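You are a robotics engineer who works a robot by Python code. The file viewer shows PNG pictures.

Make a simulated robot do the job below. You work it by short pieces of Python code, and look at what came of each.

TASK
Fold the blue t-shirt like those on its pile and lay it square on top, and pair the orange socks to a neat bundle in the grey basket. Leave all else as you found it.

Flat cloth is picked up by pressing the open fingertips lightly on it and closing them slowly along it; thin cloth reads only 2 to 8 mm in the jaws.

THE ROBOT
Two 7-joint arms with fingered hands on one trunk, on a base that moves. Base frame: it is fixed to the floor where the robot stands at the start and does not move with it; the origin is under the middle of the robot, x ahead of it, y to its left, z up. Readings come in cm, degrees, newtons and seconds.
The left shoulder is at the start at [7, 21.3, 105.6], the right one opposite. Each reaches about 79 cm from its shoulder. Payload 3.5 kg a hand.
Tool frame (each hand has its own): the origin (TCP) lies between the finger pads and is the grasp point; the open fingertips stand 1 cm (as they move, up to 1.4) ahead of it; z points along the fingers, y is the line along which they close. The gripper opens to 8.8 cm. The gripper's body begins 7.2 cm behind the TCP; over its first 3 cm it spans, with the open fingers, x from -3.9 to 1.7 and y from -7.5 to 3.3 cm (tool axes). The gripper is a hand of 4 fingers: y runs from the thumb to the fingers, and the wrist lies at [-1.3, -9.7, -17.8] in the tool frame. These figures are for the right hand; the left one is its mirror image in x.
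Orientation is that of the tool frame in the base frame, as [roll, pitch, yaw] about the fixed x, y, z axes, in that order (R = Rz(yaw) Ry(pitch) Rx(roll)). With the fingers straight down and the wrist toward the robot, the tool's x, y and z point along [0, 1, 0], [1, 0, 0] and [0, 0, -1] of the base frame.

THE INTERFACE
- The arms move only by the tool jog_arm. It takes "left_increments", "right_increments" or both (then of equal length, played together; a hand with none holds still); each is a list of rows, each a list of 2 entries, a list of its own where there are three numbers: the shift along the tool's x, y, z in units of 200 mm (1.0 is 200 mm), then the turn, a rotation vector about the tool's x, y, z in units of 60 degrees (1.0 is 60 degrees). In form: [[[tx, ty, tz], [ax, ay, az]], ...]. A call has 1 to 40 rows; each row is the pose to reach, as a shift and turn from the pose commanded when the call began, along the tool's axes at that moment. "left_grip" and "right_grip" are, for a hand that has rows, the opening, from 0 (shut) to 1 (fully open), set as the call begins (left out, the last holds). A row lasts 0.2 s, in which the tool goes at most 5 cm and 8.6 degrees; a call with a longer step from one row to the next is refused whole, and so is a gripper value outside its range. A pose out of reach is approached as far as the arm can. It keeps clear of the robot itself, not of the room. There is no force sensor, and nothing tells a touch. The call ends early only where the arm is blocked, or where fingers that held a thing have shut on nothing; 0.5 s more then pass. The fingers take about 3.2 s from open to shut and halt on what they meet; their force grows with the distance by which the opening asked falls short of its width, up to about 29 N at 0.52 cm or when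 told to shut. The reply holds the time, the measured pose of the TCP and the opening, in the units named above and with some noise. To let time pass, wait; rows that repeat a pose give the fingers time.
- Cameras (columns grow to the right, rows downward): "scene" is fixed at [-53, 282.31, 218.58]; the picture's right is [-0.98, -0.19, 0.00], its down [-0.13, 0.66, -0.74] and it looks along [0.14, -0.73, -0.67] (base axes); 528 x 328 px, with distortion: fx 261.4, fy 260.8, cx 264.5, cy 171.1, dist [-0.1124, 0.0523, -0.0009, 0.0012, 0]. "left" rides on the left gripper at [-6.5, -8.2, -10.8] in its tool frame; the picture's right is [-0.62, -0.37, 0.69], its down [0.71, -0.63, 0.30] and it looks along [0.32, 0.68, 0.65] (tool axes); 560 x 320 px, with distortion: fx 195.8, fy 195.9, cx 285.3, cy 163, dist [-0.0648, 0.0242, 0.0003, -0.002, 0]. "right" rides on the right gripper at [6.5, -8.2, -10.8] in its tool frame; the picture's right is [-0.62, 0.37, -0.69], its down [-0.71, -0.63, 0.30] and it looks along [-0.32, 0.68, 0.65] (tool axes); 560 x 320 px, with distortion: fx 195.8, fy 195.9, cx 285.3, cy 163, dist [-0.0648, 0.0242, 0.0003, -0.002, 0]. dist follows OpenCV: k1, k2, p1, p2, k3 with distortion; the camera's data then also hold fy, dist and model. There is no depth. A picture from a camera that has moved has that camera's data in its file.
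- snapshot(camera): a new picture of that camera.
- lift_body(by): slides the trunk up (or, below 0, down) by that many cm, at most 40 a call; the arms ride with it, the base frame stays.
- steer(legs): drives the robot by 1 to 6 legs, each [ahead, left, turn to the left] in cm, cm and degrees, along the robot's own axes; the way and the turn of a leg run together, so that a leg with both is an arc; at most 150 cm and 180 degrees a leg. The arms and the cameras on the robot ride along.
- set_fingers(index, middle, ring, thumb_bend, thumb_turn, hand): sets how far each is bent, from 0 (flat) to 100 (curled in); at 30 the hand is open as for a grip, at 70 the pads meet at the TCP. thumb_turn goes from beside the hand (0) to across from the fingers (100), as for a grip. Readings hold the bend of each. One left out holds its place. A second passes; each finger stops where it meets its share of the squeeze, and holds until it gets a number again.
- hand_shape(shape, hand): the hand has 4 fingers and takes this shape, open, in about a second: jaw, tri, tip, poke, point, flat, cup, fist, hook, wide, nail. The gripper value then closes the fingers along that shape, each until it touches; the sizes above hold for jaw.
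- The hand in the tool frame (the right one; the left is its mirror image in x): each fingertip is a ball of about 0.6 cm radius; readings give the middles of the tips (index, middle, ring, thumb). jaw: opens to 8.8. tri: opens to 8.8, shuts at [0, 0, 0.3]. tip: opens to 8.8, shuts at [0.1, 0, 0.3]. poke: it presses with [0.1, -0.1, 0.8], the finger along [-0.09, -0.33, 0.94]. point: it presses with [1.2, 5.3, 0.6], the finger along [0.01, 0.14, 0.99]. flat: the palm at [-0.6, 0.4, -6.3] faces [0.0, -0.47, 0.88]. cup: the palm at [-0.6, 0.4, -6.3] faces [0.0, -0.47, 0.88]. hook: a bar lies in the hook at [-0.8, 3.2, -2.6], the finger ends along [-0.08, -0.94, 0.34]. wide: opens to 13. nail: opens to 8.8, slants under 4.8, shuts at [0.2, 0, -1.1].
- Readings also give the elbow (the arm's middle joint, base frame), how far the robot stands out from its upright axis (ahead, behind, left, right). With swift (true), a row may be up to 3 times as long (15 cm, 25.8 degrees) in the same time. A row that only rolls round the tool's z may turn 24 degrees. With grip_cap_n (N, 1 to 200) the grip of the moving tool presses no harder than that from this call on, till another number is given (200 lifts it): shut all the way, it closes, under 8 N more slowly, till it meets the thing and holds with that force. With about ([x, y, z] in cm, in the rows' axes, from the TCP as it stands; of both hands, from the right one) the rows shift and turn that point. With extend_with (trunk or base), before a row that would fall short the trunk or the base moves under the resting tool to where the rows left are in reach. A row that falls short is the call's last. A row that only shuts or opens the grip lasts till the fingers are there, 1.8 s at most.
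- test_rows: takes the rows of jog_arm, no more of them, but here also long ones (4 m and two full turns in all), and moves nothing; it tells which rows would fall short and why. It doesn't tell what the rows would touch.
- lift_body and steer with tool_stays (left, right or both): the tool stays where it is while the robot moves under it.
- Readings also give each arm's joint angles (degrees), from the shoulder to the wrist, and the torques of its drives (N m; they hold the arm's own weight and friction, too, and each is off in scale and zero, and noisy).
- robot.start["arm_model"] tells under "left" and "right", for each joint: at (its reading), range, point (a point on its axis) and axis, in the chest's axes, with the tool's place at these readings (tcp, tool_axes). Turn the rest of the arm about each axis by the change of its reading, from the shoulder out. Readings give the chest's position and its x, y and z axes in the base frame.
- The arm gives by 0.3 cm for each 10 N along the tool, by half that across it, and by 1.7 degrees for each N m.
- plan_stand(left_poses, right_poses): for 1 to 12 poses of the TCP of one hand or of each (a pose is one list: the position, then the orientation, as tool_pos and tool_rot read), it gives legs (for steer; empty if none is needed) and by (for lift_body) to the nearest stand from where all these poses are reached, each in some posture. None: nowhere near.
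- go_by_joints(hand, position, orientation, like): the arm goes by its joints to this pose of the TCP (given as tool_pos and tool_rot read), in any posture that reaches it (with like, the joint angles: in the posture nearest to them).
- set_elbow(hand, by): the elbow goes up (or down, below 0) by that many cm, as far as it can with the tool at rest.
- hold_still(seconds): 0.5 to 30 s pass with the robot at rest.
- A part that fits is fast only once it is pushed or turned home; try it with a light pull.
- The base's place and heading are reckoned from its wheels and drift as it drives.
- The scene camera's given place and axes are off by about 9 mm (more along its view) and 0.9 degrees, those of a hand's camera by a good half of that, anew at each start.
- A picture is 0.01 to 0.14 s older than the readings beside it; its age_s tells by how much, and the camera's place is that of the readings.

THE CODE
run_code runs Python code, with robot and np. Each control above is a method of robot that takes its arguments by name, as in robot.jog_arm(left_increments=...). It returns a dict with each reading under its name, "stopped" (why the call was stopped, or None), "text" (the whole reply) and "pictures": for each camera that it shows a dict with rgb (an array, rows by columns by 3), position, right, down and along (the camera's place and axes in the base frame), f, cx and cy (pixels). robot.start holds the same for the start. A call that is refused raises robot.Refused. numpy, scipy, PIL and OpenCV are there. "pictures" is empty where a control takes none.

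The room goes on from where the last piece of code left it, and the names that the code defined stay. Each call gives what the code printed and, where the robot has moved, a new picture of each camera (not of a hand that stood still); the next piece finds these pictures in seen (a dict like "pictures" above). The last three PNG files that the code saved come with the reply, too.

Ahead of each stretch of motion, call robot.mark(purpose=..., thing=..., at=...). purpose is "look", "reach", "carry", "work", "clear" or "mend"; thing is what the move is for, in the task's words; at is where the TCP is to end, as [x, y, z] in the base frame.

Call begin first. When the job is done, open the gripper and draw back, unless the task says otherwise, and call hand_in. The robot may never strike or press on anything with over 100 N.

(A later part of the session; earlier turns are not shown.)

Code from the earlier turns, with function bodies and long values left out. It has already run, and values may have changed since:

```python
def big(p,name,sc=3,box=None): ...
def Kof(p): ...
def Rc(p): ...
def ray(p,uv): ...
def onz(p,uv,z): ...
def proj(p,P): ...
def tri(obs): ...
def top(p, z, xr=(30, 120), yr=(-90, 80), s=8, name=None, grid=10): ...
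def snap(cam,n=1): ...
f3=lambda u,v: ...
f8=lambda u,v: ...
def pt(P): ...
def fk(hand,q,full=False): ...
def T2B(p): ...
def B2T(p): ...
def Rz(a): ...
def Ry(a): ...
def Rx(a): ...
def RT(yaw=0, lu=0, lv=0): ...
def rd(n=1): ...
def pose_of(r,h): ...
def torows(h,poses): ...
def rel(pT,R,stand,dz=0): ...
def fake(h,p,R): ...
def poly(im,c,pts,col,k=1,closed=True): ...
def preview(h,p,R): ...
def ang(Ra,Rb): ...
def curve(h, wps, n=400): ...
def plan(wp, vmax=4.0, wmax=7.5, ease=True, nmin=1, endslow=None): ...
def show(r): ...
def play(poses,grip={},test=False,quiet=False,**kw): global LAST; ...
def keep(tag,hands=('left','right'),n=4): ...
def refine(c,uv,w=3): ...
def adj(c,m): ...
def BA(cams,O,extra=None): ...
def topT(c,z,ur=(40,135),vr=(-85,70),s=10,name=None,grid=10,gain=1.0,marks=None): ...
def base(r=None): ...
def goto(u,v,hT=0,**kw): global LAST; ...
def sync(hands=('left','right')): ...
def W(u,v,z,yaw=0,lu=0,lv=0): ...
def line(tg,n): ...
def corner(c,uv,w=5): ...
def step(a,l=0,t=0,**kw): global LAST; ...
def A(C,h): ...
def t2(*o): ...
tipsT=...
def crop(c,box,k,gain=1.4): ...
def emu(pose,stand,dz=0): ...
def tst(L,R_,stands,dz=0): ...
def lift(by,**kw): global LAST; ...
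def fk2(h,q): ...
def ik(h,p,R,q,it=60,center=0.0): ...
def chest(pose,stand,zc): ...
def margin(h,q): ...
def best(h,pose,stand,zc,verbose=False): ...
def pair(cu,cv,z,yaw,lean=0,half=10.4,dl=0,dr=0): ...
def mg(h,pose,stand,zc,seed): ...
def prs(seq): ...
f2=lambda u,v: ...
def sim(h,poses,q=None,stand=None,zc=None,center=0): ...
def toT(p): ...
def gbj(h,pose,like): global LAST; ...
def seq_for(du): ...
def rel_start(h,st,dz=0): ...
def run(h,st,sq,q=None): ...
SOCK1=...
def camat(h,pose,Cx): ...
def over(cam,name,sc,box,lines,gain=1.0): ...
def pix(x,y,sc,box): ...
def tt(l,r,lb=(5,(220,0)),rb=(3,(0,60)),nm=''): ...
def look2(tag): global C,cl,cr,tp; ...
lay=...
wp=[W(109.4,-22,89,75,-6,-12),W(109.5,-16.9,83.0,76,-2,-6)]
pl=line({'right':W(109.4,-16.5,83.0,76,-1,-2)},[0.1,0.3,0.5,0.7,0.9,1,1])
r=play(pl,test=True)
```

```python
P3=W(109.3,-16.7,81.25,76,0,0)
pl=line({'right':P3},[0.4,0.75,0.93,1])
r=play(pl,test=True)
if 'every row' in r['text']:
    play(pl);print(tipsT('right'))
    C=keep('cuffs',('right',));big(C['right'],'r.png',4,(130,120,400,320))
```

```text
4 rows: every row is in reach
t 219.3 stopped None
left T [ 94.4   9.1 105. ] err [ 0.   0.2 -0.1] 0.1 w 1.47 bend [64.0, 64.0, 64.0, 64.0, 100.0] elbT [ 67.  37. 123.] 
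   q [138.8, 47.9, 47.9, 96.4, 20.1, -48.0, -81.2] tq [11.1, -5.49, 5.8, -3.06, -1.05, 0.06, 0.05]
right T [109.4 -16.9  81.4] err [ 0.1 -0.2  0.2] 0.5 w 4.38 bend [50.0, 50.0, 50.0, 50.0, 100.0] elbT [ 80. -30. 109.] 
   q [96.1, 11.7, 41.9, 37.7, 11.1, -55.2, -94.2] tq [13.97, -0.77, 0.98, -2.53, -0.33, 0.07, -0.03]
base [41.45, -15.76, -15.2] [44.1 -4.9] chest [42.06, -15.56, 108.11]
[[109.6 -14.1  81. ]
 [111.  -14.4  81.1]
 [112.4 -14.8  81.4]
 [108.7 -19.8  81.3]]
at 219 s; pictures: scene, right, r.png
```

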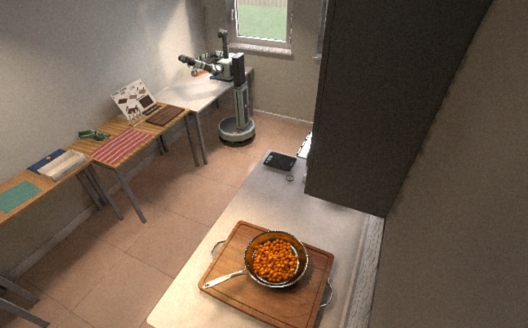

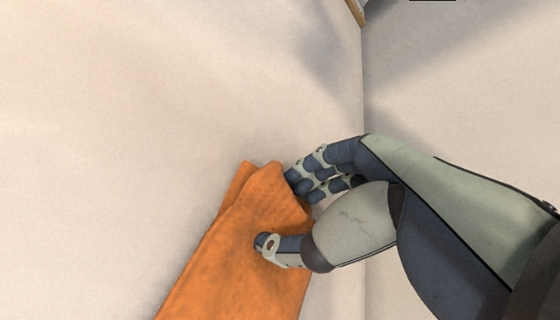

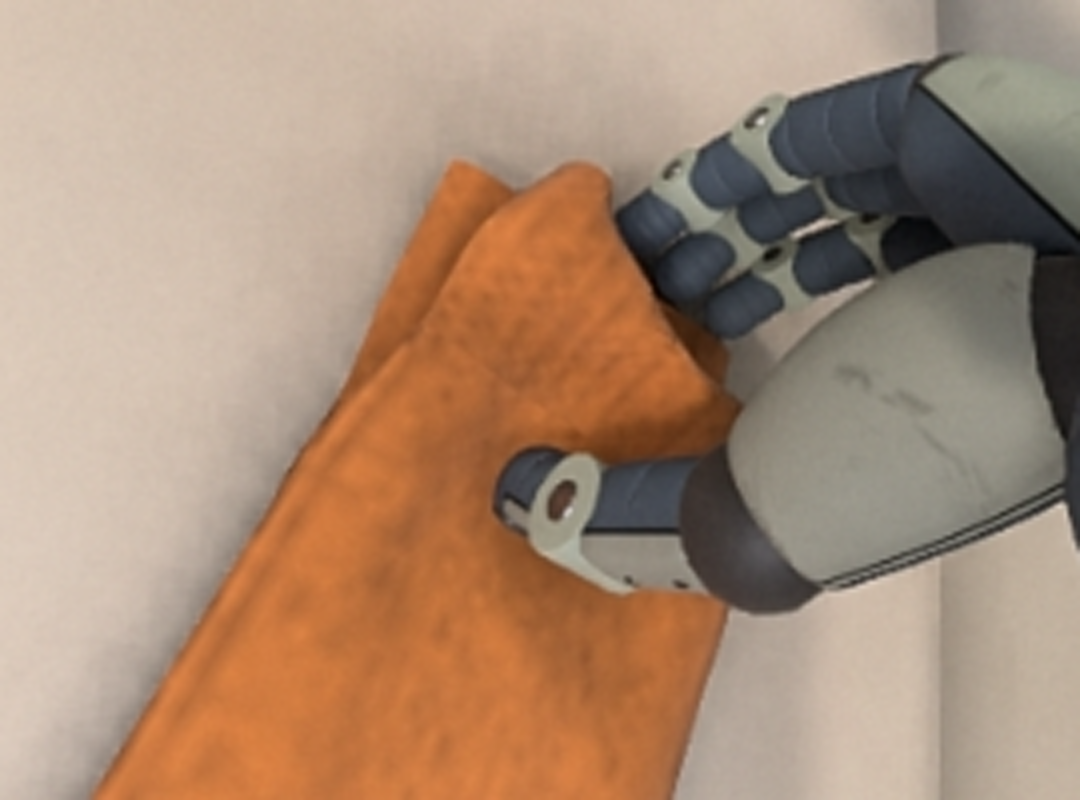

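```python
play(line({'right':P3},[1]*8),grip={'right':0.0})
C=keep('cuffs_shut',('right',));big(C['right'],'r0.png',4,(130,120,400,320))
wp=[W(109.4,-15.2,83,76,-1,-2),W(109.6,-12.5,87,75,-4,-5)]
pl=plan({'right':wp},vmax=1.8)
r=play(pl,test=True)
if 'every row' in r['text']:
    robot.mark(purpose='work',thing='orange socks',at=[float(x) for x in T2B([94.5,-41,84])])
    play(pl);C=keep('pull');cl=A(C,'left');cr=A(C,'right')
    big(np.clip(C['left']['rgb']*1.4,0,255).astype(np.uint8),'l1.png',8,(250,70,370,210))
    topT(cl,81.0,(84,122),(-58,-6),20,'lt.png',grid=5,gain=1.3,marks=SOCK1)
```

```text
t 223.0 stopped None
left T [ 94.4   9.1 105. ] err [ 0.   0.1 -0.1] 0.1 w 1.47 bend [64.0, 64.0, 64.0, 64.0, 100.0] elbT [ 67.  37. 123.] 
   q [138.8, 47.8, 47.9, 96.3, 20.1, -48.1, -81.2] tq [11.73, -5.01, 5.77, -2.78, -0.96, 0.12, 0.06]
right T [109.5 -17.   81.5] err [ 0.1 -0.3  0.2] 0.5 w 0.0 bend [71.0, 71.0, 72.0, 66.0, 100.0] elbT [ 80. -30. 109.] 
   q [96.1, 11.7, 41.9, 37.5, 11.1, -55.3, -94.2] tq [14.13, -0.86, 1.22, -1.72, -0.36, 0.13, -0.08]
base [41.45, -15.76, -15.2] [44.1 -4.9] chest [42.04, -15.58, 108.1]
6 rows: every row is in reach
t 224.7 stopped None
left T [ 94.5   9.1 105. ] err [ 0.1  0.1 -0.1] 0.1 w 1.47 bend [64.0, 64.0, 64.0, 64.0, 100.0] elbT [ 67.  37. 123.] 
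   q [138.9, 47.9, 48.0, 96.3, 20.2, -48.1, -81.1] tq [11.39, -5.33, 5.84, -2.83, -0.99, 0.14, 0.05]
right T [109.7 -12.7  86.8] err [ 0.1 -0.2 -0.2] 0.5 w 0.0 bend [70.0, 71.0, 72.0, 66.0, 100.0] elbT [ 80. -31. 112.] 
   q [101.6, 14.7, 53.1, 47.3, 19.6, -47.5, -97.7] tq [17.11, -0.4, 3.25, -2.83, -1.02, 0.01, -0.01]
base [41.45, -15.76, -15.2] [44.1 -4.9] chest [42.14, -15.61, 108.04]
at 225 s; pictures: scene, right, r0.png, l1.png, lt.png
```

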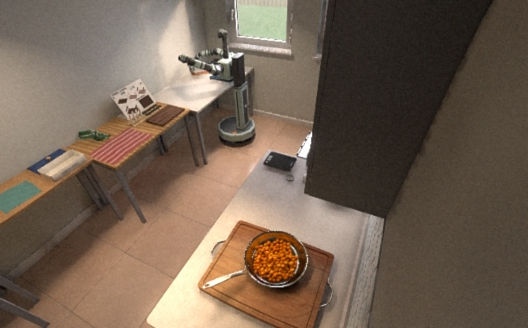

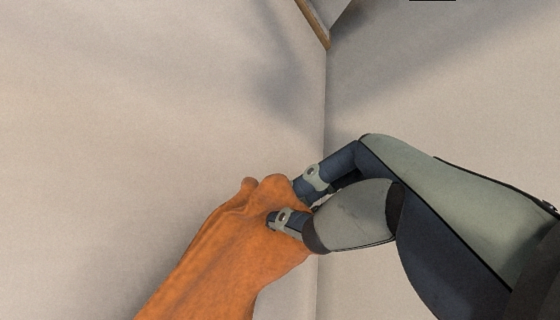

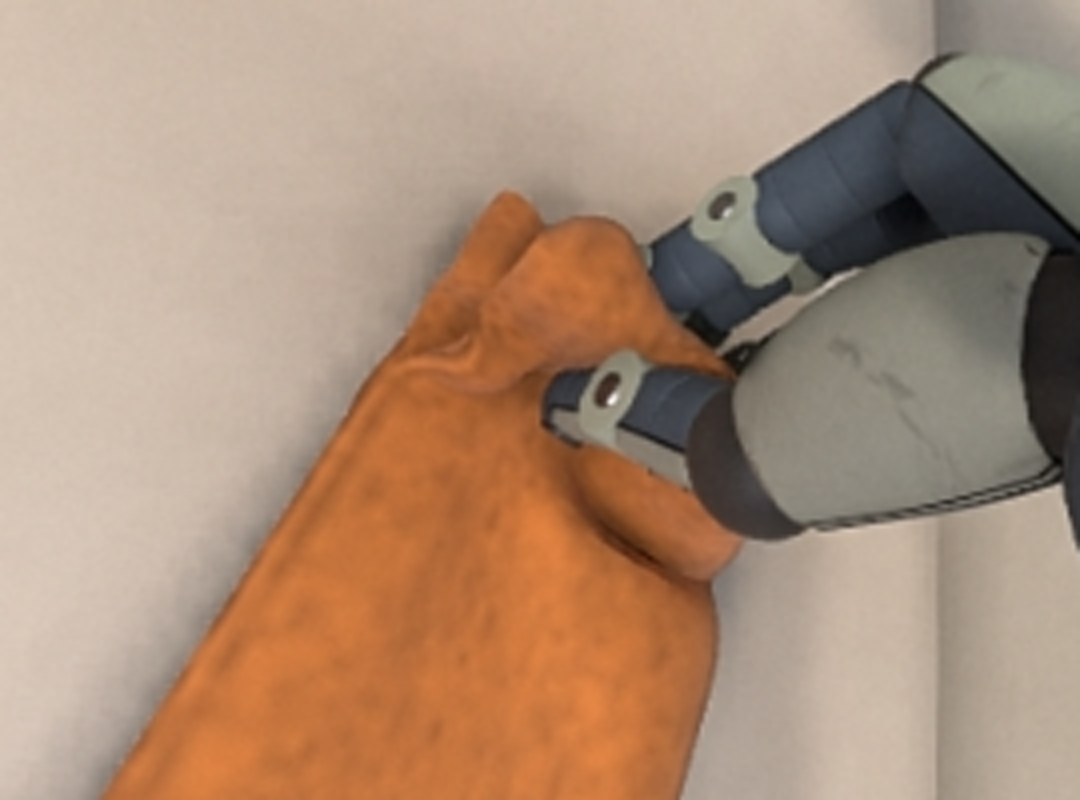

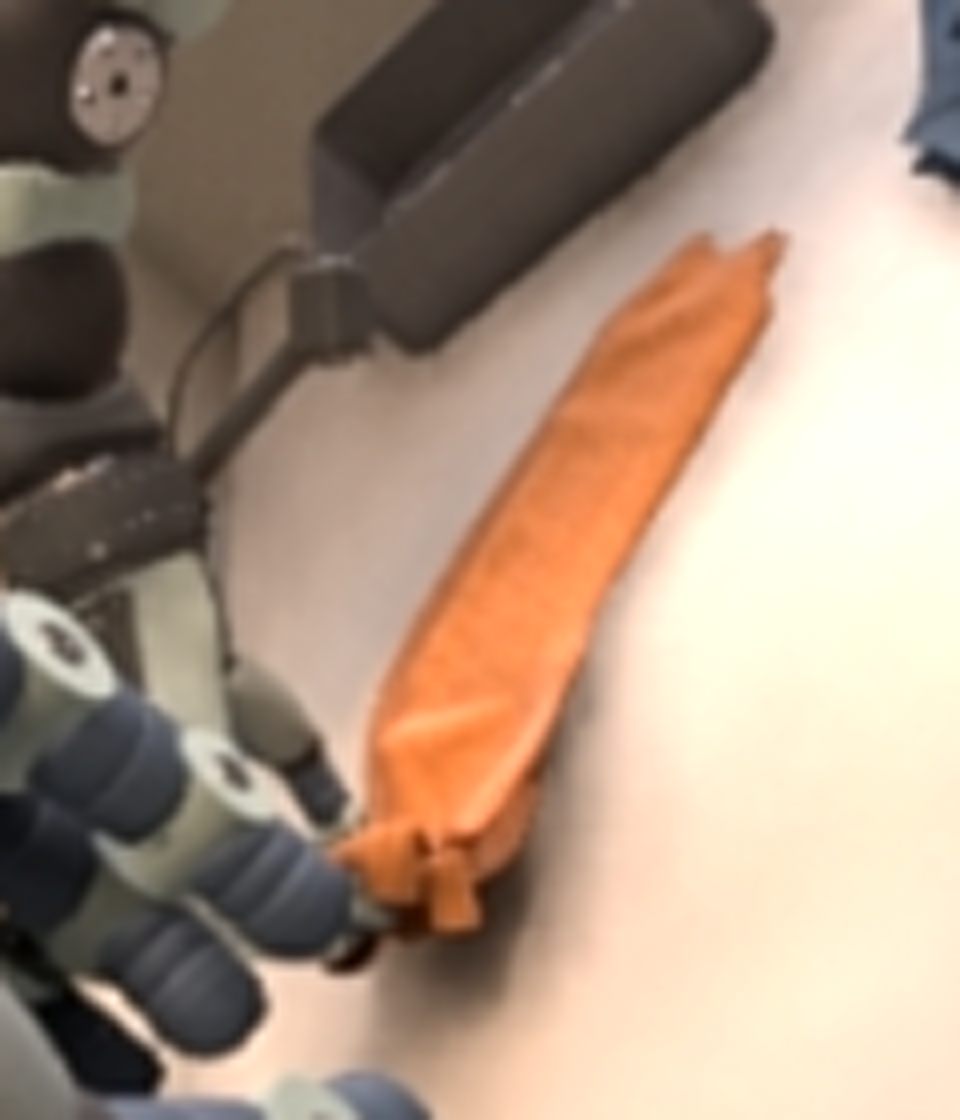

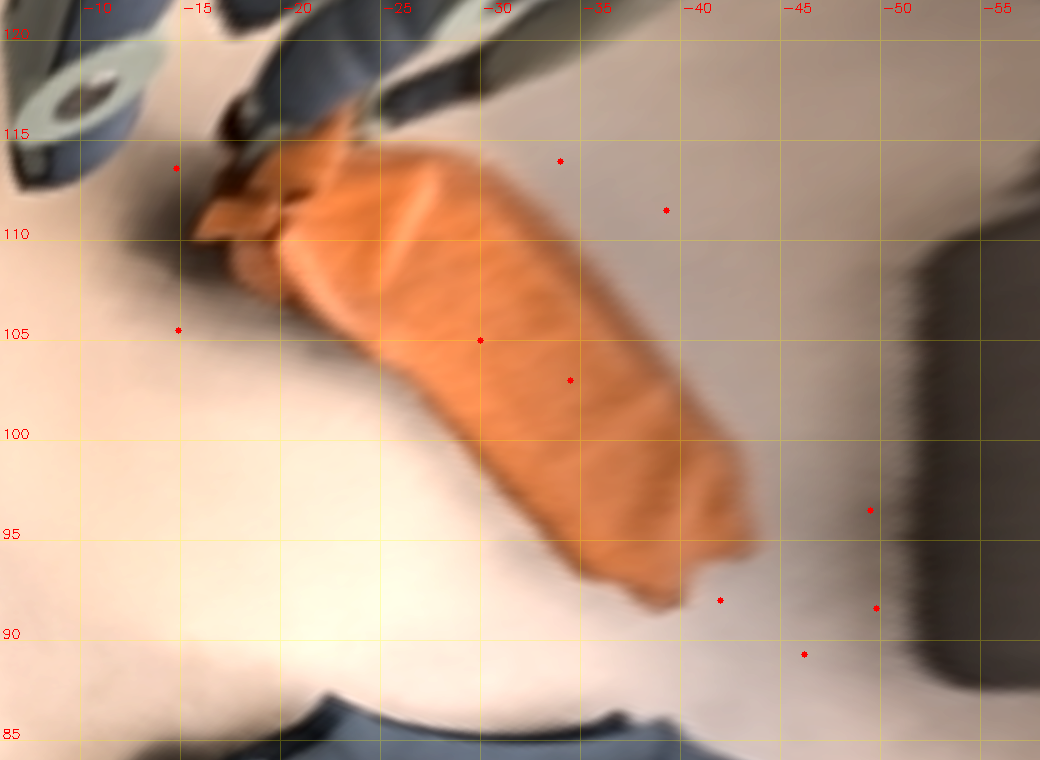

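```python
wp=[W(107.8,-16,92.3,73,-5,-7),W(103.4,-24.5,95,68,-7,-10),W(99.2,-33,91.5,62,-8,-13),W(96.6,-38.6,85.8,58,-9,-14)]
pl=plan({'right':wp},vmax=2.6,wmax=5)
r=play(pl,test=True)
if 'every row' in r['text']:
    play(pl);C=keep('fold1');cl=A(C,'left');cr=A(C,'right')
    big(np.clip(C['left']['rgb']*1.4,0,255).astype(np.uint8),'l1.png',10,(270,60,370,170))
    big(C['right'],'r.png',3,(100,60,420,320))
    topT(cl,81.5,(84,122),(-58,-6),20,'lt.png',grid=5,gain=1.3)
```

```text
16 rows: every row is in reach
t 228.9 stopped None
left T [ 94.5   8.9 105. ] err [ 0.1 -0.  -0.1] 0.1 w 1.47 bend [64.0, 64.0, 64.0, 64.0, 100.0] elbT [ 67.  37. 123.] 
   q [138.7, 47.8, 47.9, 96.2, 20.0, -48.1, -81.2] tq [11.7, -4.92, 5.8, -2.84, -0.97, 0.12, 0.05]
right T [ 96.6 -38.8  85.7] err [ 0.  -0.2 -0.1] 0.5 w 0.0 bend [70.0, 70.0, 72.0, 66.0, 100.0] elbT [ 63. -53. 112.] 
   q [116.4, 69.3, 44.5, 86.2, 19.8, -39.5, -109.4] tq [10.08, -5.18, 5.7, -0.71, -1.08, -0.07, 0.02]
base [41.45, -15.76, -15.2] [44.1 -4.9] chest [42.03, -15.73, 108.11]
at 232 s; pictures: scene, right, l1.png, r.png, lt.png
```

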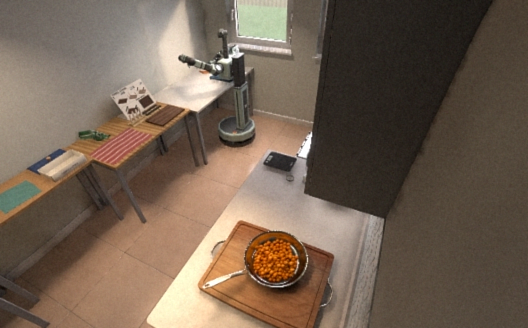

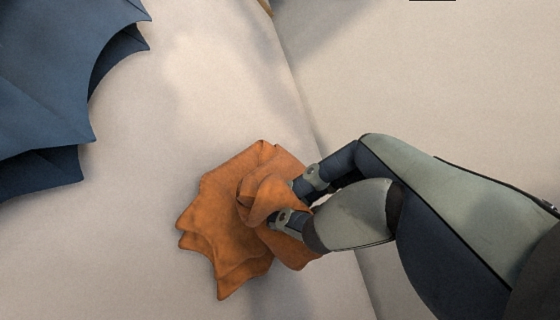

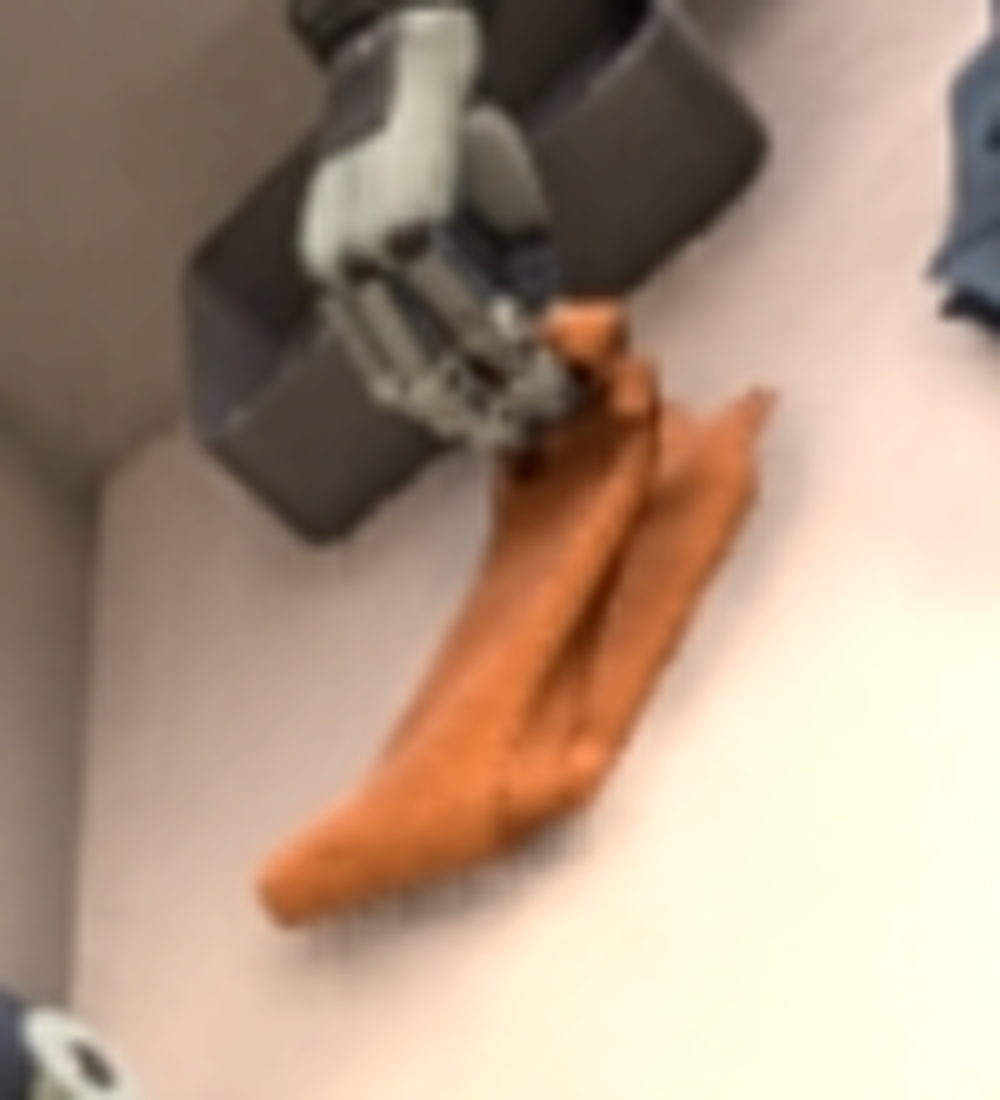

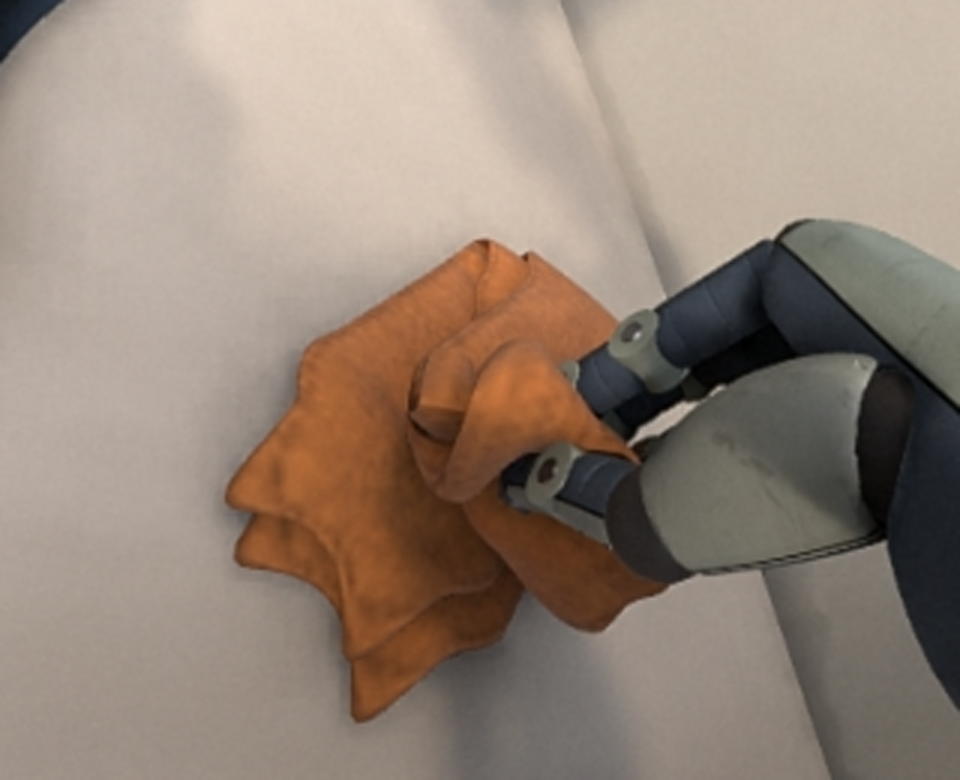

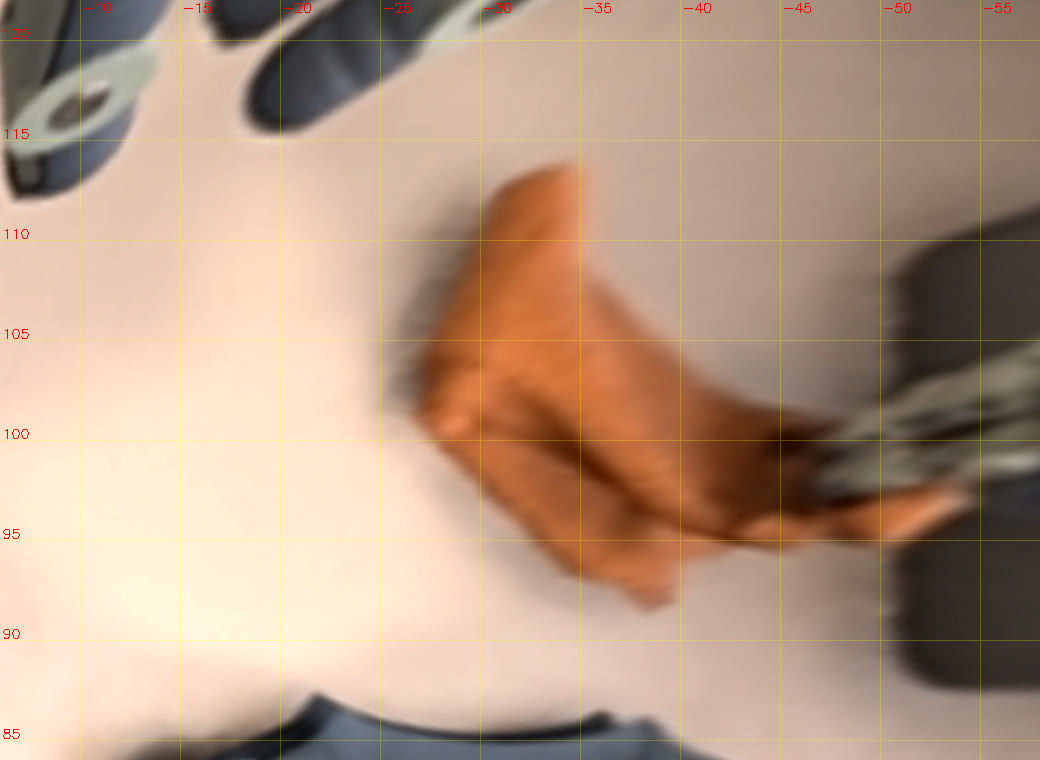

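```python
topT(cr,81.3,(86,116),(-52,-20),28,'rt.png',grid=2,gain=1.2,marks=tipsT('right'))
def tt2(l,lb,r,rb,nm=''):
    X,e=tri([(cl,pix(*l,*lb)),(cr,pix(*r,*rb))]);print(nm,B2T(X),e);return B2T(X)
LB=(10,(270,60));RB=(3,(100,60))
tt2((585,755),LB,(485,242),RB,'inner fold');tt2((505,790),LB,(528,255),RB,'outer fold');tt2((770,395),LB,(238,555),RB,'tip1 low');tt2((590,320),LB,(510,350),RB,'cuff corner')
```

```text
inner fold [100.6 -28.   82.1] [array([-0.1, -0. ]), array([-0.3, -0. ])]
outer fold [102.9 -28.   82.7] [array([0.3, 0. ]), array([0.6, 0. ])]
tip1 low [ 91.8 -40.3  80.6] [array([-0.2,  0.1]), array([-1.2, -0. ])]
cuff corner [ 93.9 -38.   87.6] [array([0.4, 0. ]), array([1.7, 0.1])]
at 232 s; pictures: rt.png
```

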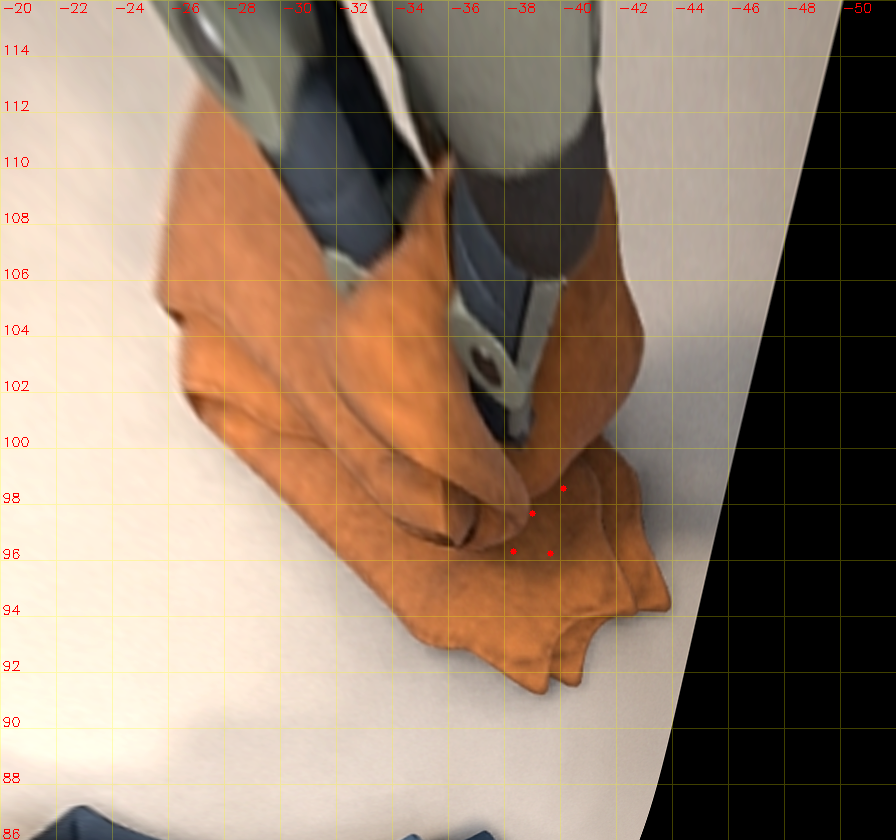

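```python
P4=W(95.8,-38.9,83.4,56,-10,-15)
pl=line({'right':P4},[0.35,0.7,0.92,1])
r=play(pl,test=True)
if 'every row' in r['text']:
    play(pl,quiet=True)
    play(line({'right':W(95.3,-39.6,83.6,56,-10,-15)},[0.1,0.3,0.5,0.7,0.9,1]),grip={'right':0.5})
    C=keep('fold1rel');cl=A(C,'left');cr=A(C,'right')
    big(np.clip(C['left']['rgb']*1.4,0,255).astype(np.uint8),'l1.png',10,(270,60,370,170))
    big(C['right'],'r.png',3,(100,60,420,320))
```

```text
4 rows: every row is in reach
t 236.2 stopped None
left T [ 94.5   8.9 105. ] err [ 0.1 -0.  -0.1] 0.1 w 1.47 bend [64.0, 64.0, 64.0, 64.0, 100.0] elbT [ 67.  37. 123.] 
   q [138.7, 47.8, 47.9, 96.2, 20.0, -48.1, -81.2] tq [11.58, -5.13, 5.82, -2.76, -0.97, 0.12, 0.07]
right T [ 95.3 -39.7  83.5] err [ 0.1 -0.1 -0.1] 0.2 w 4.38 bend [50.0, 50.0, 50.0, 51.0, 100.0] elbT [ 61. -54. 110.] 
   q [113.8, 72.8, 43.6, 87.6, 15.9, -38.2, -110.0] tq [9.51, -4.49, 5.32, -0.71, -1.14, -0.21, -0.01]
base [41.45, -15.76, -15.2] [44.1 -4.9] chest [42.02, -15.73, 108.12]
at 236 s; pictures: scene, right, l1.png, r.png
```

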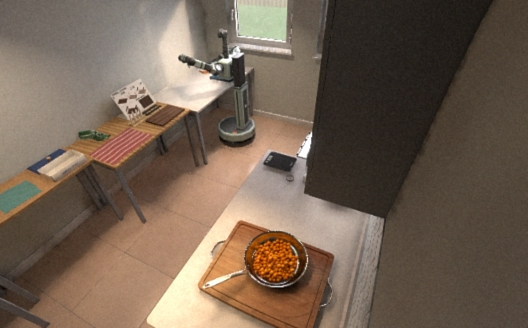

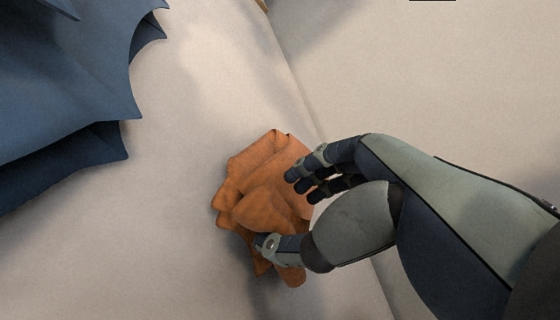

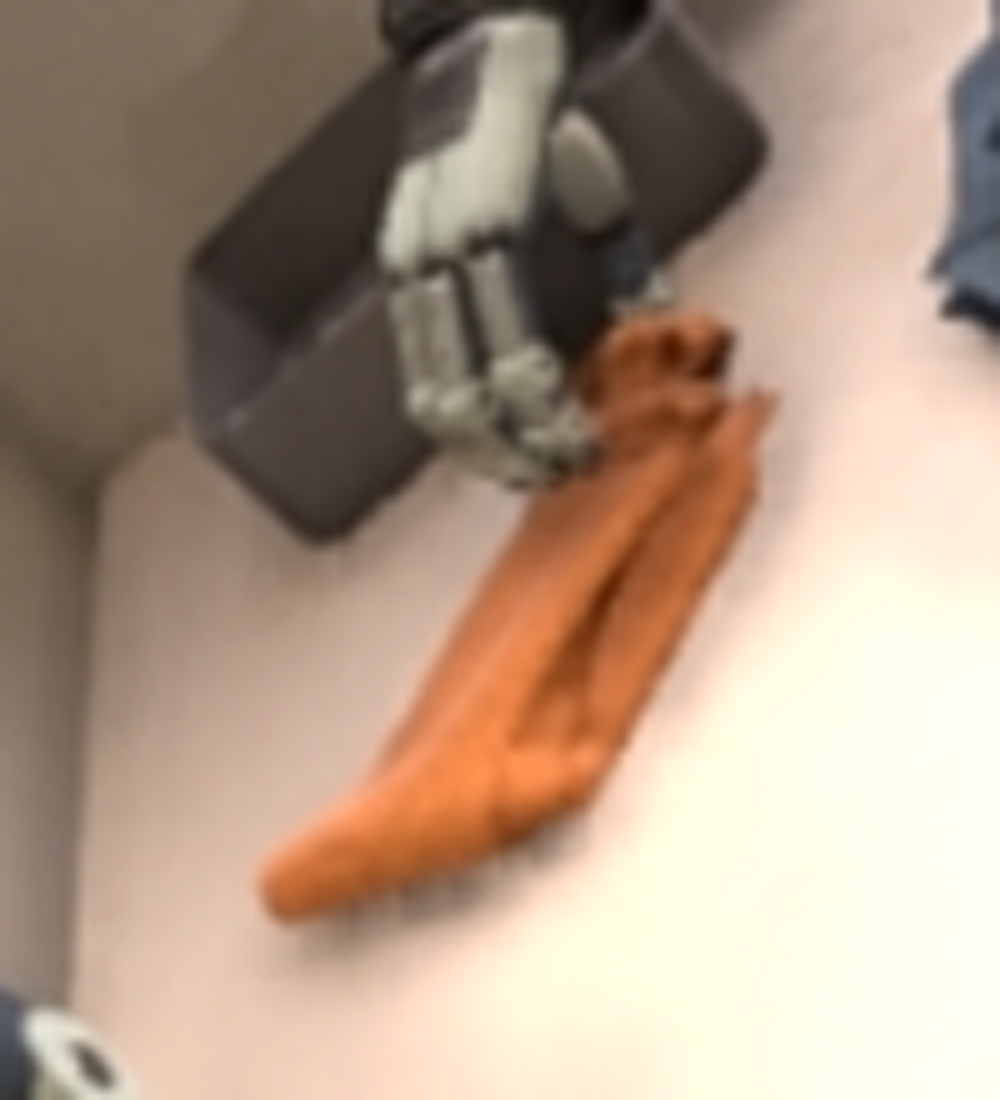

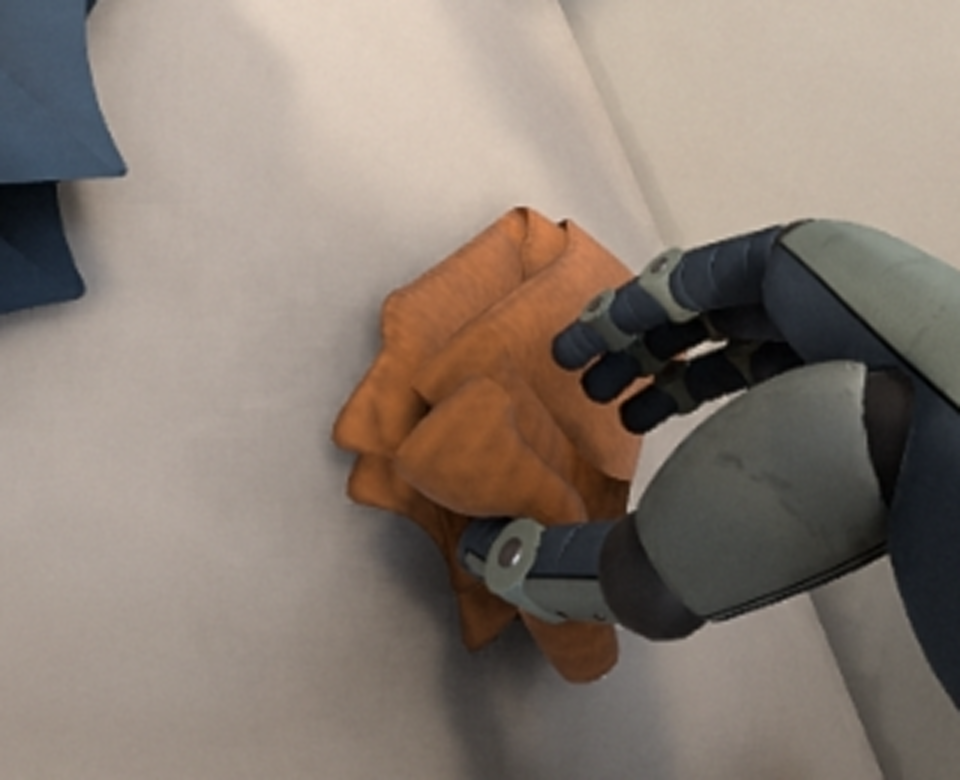

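```python
wp=[W(93.9,-41.4,85.2,56,-9,-12),W(95,-40,90.5,54,-6,-7),W(104,-31.5,92,52,-2,-2)]
pl=plan({'right':wp},vmax=2.6,wmax=5)
r=play(pl,test=True)
if 'every row' in r['text']:
    robot.mark(purpose='reach',thing='orange socks',at=[float(x) for x in T2B([106,-29.5,81.6])])
    play(pl);C=keep('fold1done');cl=A(C,'left');cr=A(C,'right')
    big(np.clip(C['left']['rgb']*1.4,0,255).astype(np.uint8),'l1.png',10,(270,60,370,170))
    big(C['right'],'r.png',3,(60,100,400,320))
    topT(cr,82,(86,118),(-52,-20),28,'rt.png',grid=2,gain=1.2,marks=tipsT('right'))
```

```text
11 rows: every row is in reach
t 239.6 stopped None
left T [ 94.5   9.  105. ] err [ 0.1  0.1 -0.1] 0.1 w 1.47 bend [64.0, 64.0, 64.0, 64.0, 100.0] elbT [ 67.  37. 123.] 
   q [138.8, 47.8, 48.0, 96.2, 20.1, -48.2, -81.1] tq [11.5, -5.31, 5.74, -2.77, -0.98, 0.12, 0.05]
right T [104.  -31.7  92. ] err [ 0.  -0.2 -0.1] 0.2 w 4.38 bend [50.0, 50.0, 50.0, 51.0, 100.0] elbT [ 71. -46. 117.] 
   q [119.3, 46.1, 50.7, 76.0, 33.9, -34.3, -94.9] tq [14.4, -3.33, 4.79, -1.77, -0.91, -0.05, -0.04]
base [41.45, -15.76, -15.2] [44.1 -4.9] chest [42.08, -15.69, 108.04]
at 240 s; pictures: scene, right, l1.png, r.png, rt.png
```

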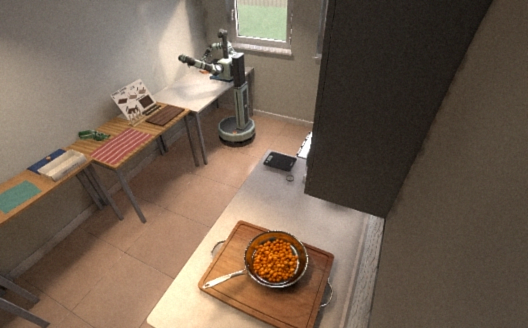

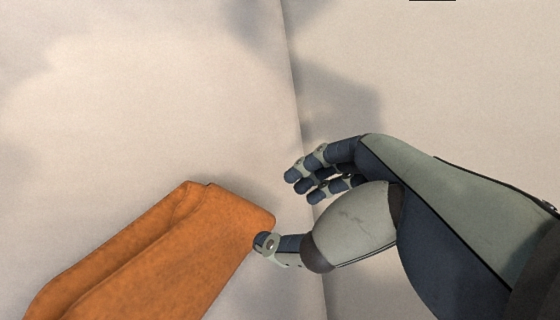

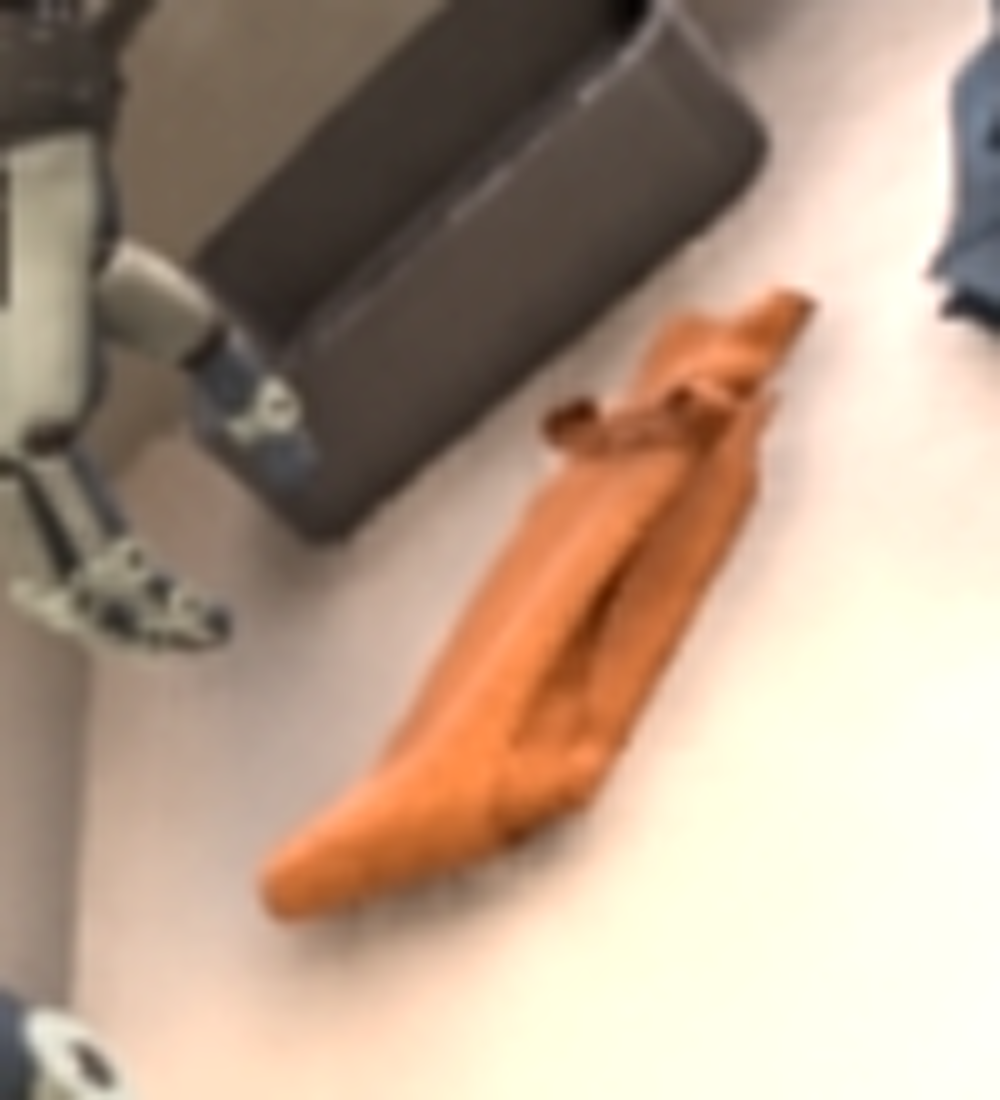

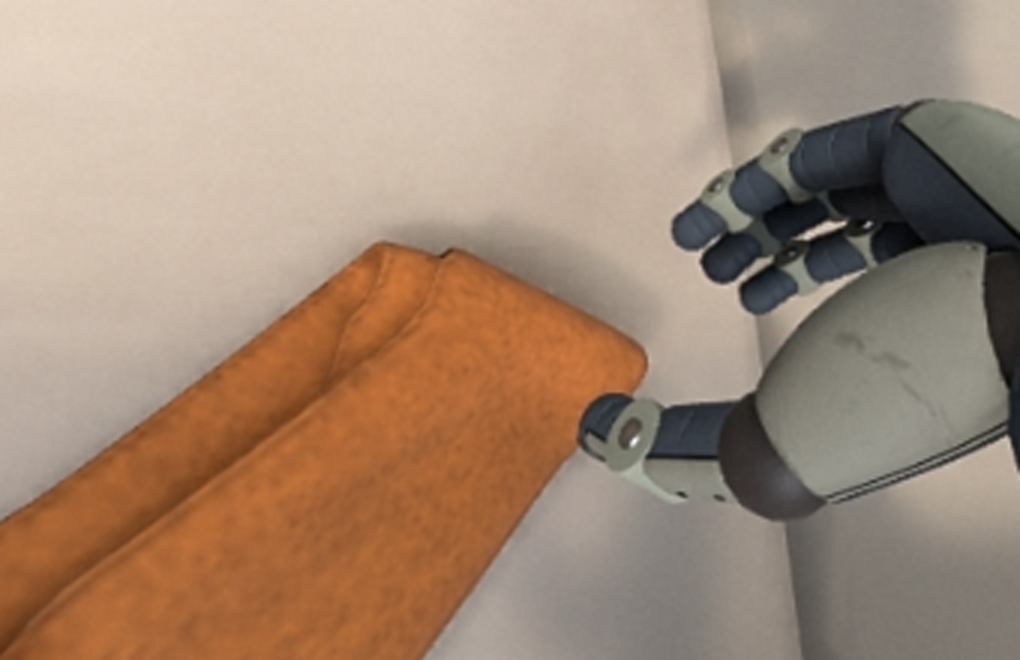

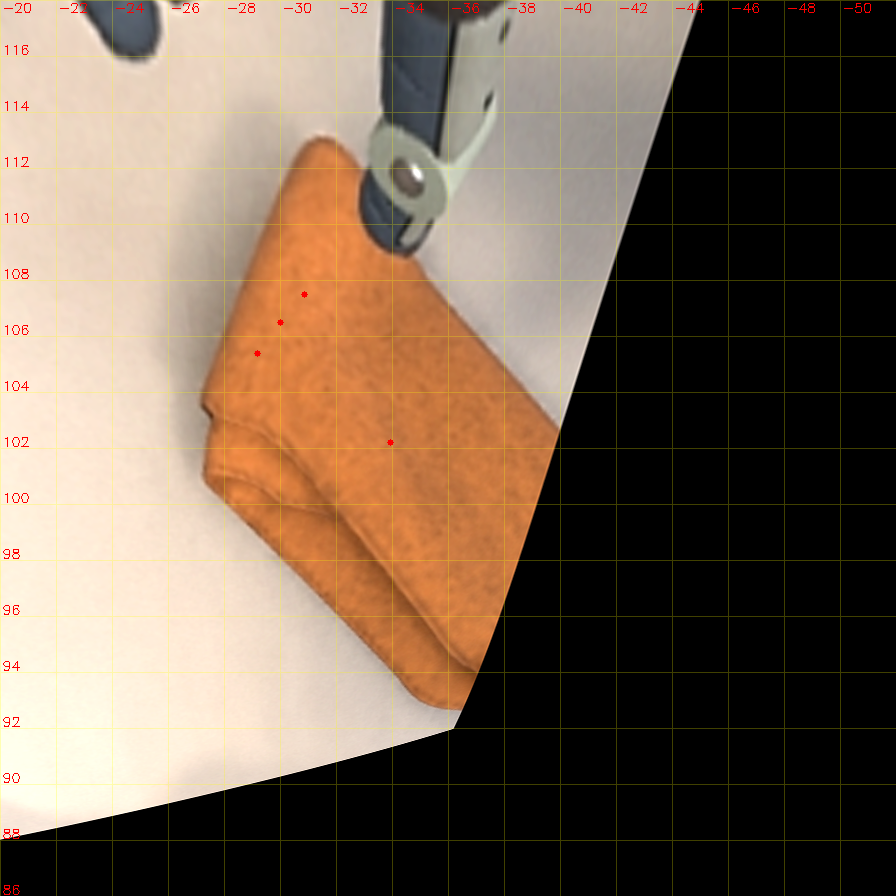

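```python
P5=W(106.0,-29.8,81.5,60,2,3.5)
pl=plan({'right':[W(105.9,-29.7,86,59,1.5,2.5),P5]},vmax=2.6,endslow=[0.7,0.4,0.2,0.1])
r=play(pl,test=True)
if 'every row' in r['text']:
    play(pl);print(tipsT('right'))
    C=keep('heelpinch');cl=A(C,'left');cr=A(C,'right')
    big(np.clip(C['left']['rgb']*1.4,0,255).astype(np.uint8),'l1.png',10,(270,60,370,170))
    big(C['right'],'r.png',4,(130,120,400,320))
```

```text
8 rows: every row is in reach
t 241.5 stopped None
left T [ 94.4   9.1 105. ] err [ 0.   0.1 -0.1] 0.1 w 1.47 bend [64.0, 64.0, 64.0, 64.0, 100.0] elbT [ 67.  37. 123.] 
   q [138.9, 47.9, 47.9, 96.3, 20.1, -48.1, -81.1] tq [11.15, -5.56, 5.85, -3.05, -1.04, 0.09, 0.04]
right T [106.  -30.   81.6] err [ 0.  -0.2  0.1] 0.1 w 4.41 bend [50.0, 50.0, 50.0, 50.0, 100.0] elbT [ 76. -41. 113.] 
   q [104.5, 32.7, 45.5, 59.6, 25.7, -40.5, -99.9] tq [13.98, -1.85, 2.4, -2.32, -0.36, -0.02, -0.04]
base [41.45, -15.76, -15.2] [44.1 -4.9] chest [42.04, -15.64, 108.04]
[[107.  -27.3  81.1]
 [108.2 -28.   81.1]
 [109.3 -28.7  81.4]
 [104.5 -32.5  81.5]]
at 244 s; pictures: scene, right, l1.png, r.png
```

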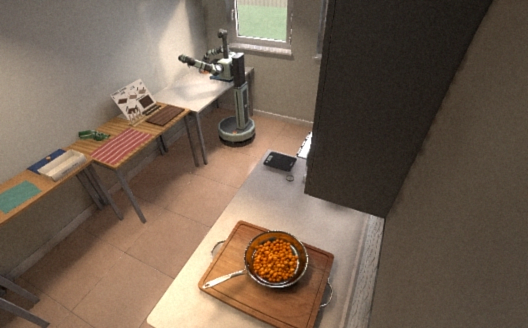

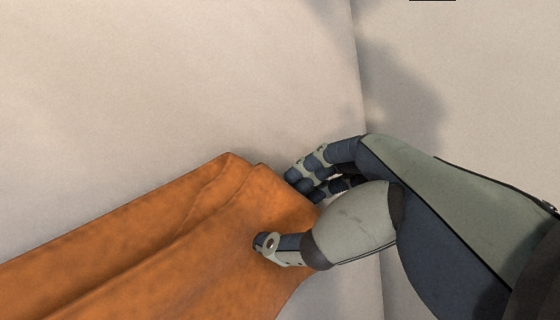

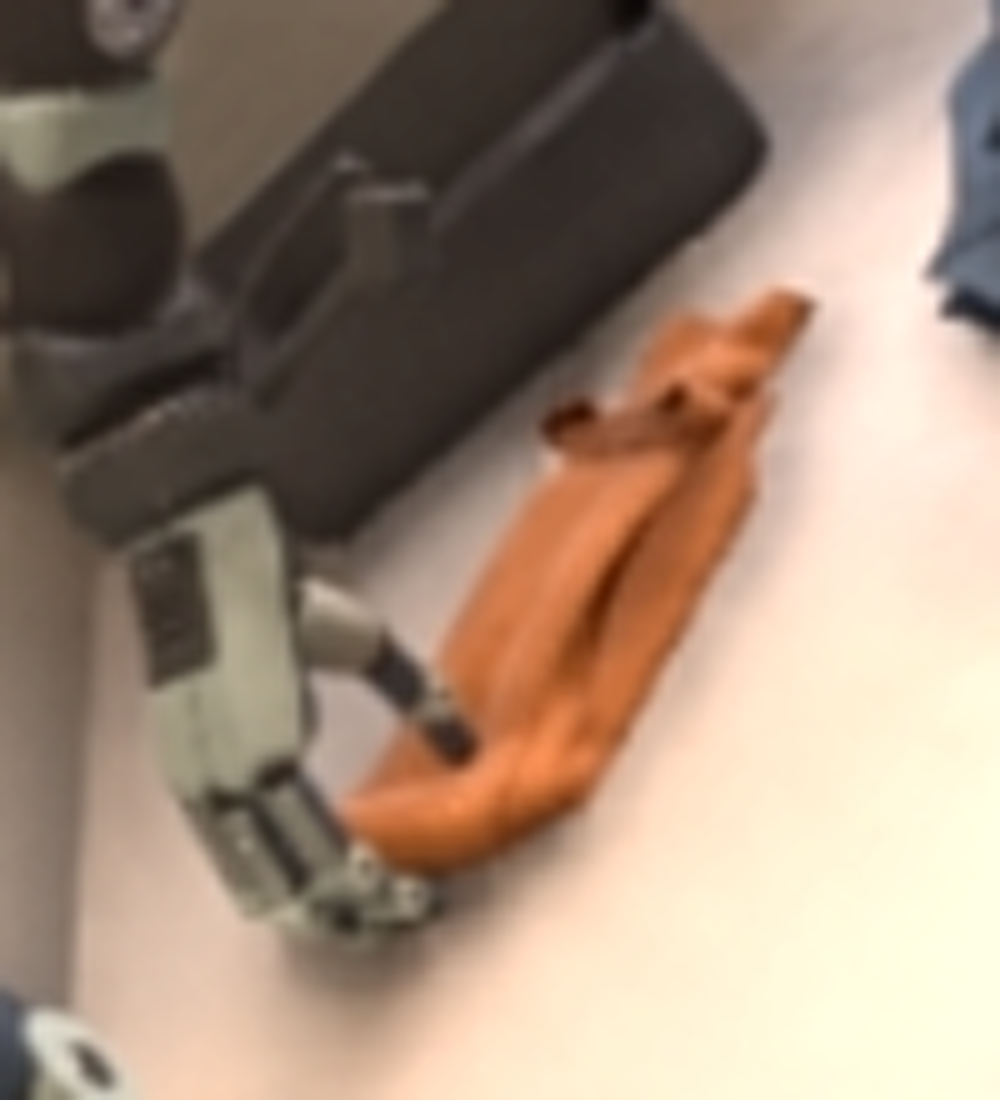

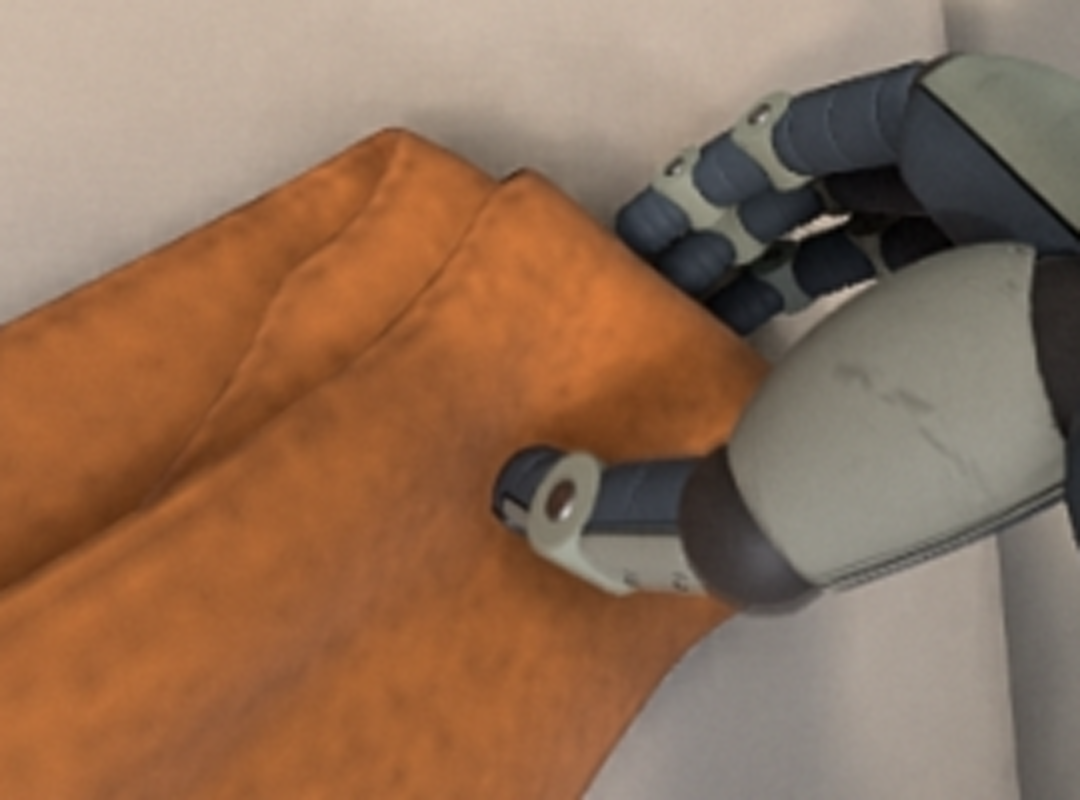

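```python
play(line({'right':P5},[1]*8),grip={'right':0.0})
C=keep('heelshut',('right',));big(C['right'],'r0.png',4,(130,120,400,320))
wp=[W(105.3,-30.5,85.3,56,0,1),W(102.3,-33.2,89,46,-6,-4),W(98.3,-36.8,89,36,-12,-8),W(95.6,-39.3,86.8,30,-16,-9)]
pl=plan({'right':wp},vmax=1.8,wmax=4.5)
r=play(pl,test=True)
if 'every row' in r['text']:
    robot.mark(purpose='work',thing='orange socks',at=[float(x) for x in T2B([94.8,-40,85])])
    play(pl);C=keep('fold2');cl=A(C,'left');cr=A(C,'right')
    big(np.clip(C['left']['rgb']*1.4,0,255).astype(np.uint8),'l1.png',10,(270,60,370,170))
    big(C['right'],'r.png',3,(100,60,420,320))
```

```text
t 247.8 stopped None
left T [ 94.4   9.  105. ] err [ 0.   0.1 -0.1] 0.1 w 1.47 bend [64.0, 64.0, 64.0, 64.0, 100.0] elbT [ 67.  37. 123.] 
   q [138.8, 47.8, 48.0, 96.2, 20.1, -48.2, -81.1] tq [11.69, -4.87, 5.71, -2.75, -0.96, 0.12, 0.05]
right T [106.1 -30.   81.7] err [ 0.1 -0.2  0.2] 0.3 w 0.0 bend [71.0, 71.0, 71.0, 63.0, 100.0] elbT [ 77. -41. 113.] 
   q [104.6, 32.7, 45.5, 59.5, 25.8, -40.5, -99.9] tq [12.94, -1.98, 2.56, -1.35, -0.51, 0.1, -0.06]
base [41.45, -15.76, -15.2] [44.1 -4.9] chest [42.02, -15.64, 108.04]
13 rows: every row is in reach
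t 251.4 stopped None
left T [ 94.5   8.9 105. ] err [ 0.1 -0.  -0.1] 0.1 w 1.47 bend [64.0, 64.0, 64.0, 64.0, 100.0] elbT [ 67.  37. 123.] 
   q [138.7, 47.7, 47.9, 96.1, 20.0, -48.2, -81.2] tq [11.84, -4.65, 5.74, -2.83, -0.97, 0.13, 0.04]
right T [ 95.7 -39.5  86.7] err [ 0.1 -0.2 -0.1] 0.5 w 0.0 bend [71.0, 71.0, 71.0, 63.0, 100.0] elbT [ 56. -55. 109.] 
   q [120.7, 83.8, 48.9, 107.3, 24.2, -5.5, -94.4] tq [7.24, -5.93, 5.88, 0.01, -1.36, 0.08, 0.06]
base [41.45, -15.76, -15.2] [44.1 -4.9] chest [41.98, -15.73, 108.1]
at 254 s; pictures: scene, right, r0.png, l1.png, r.png
```

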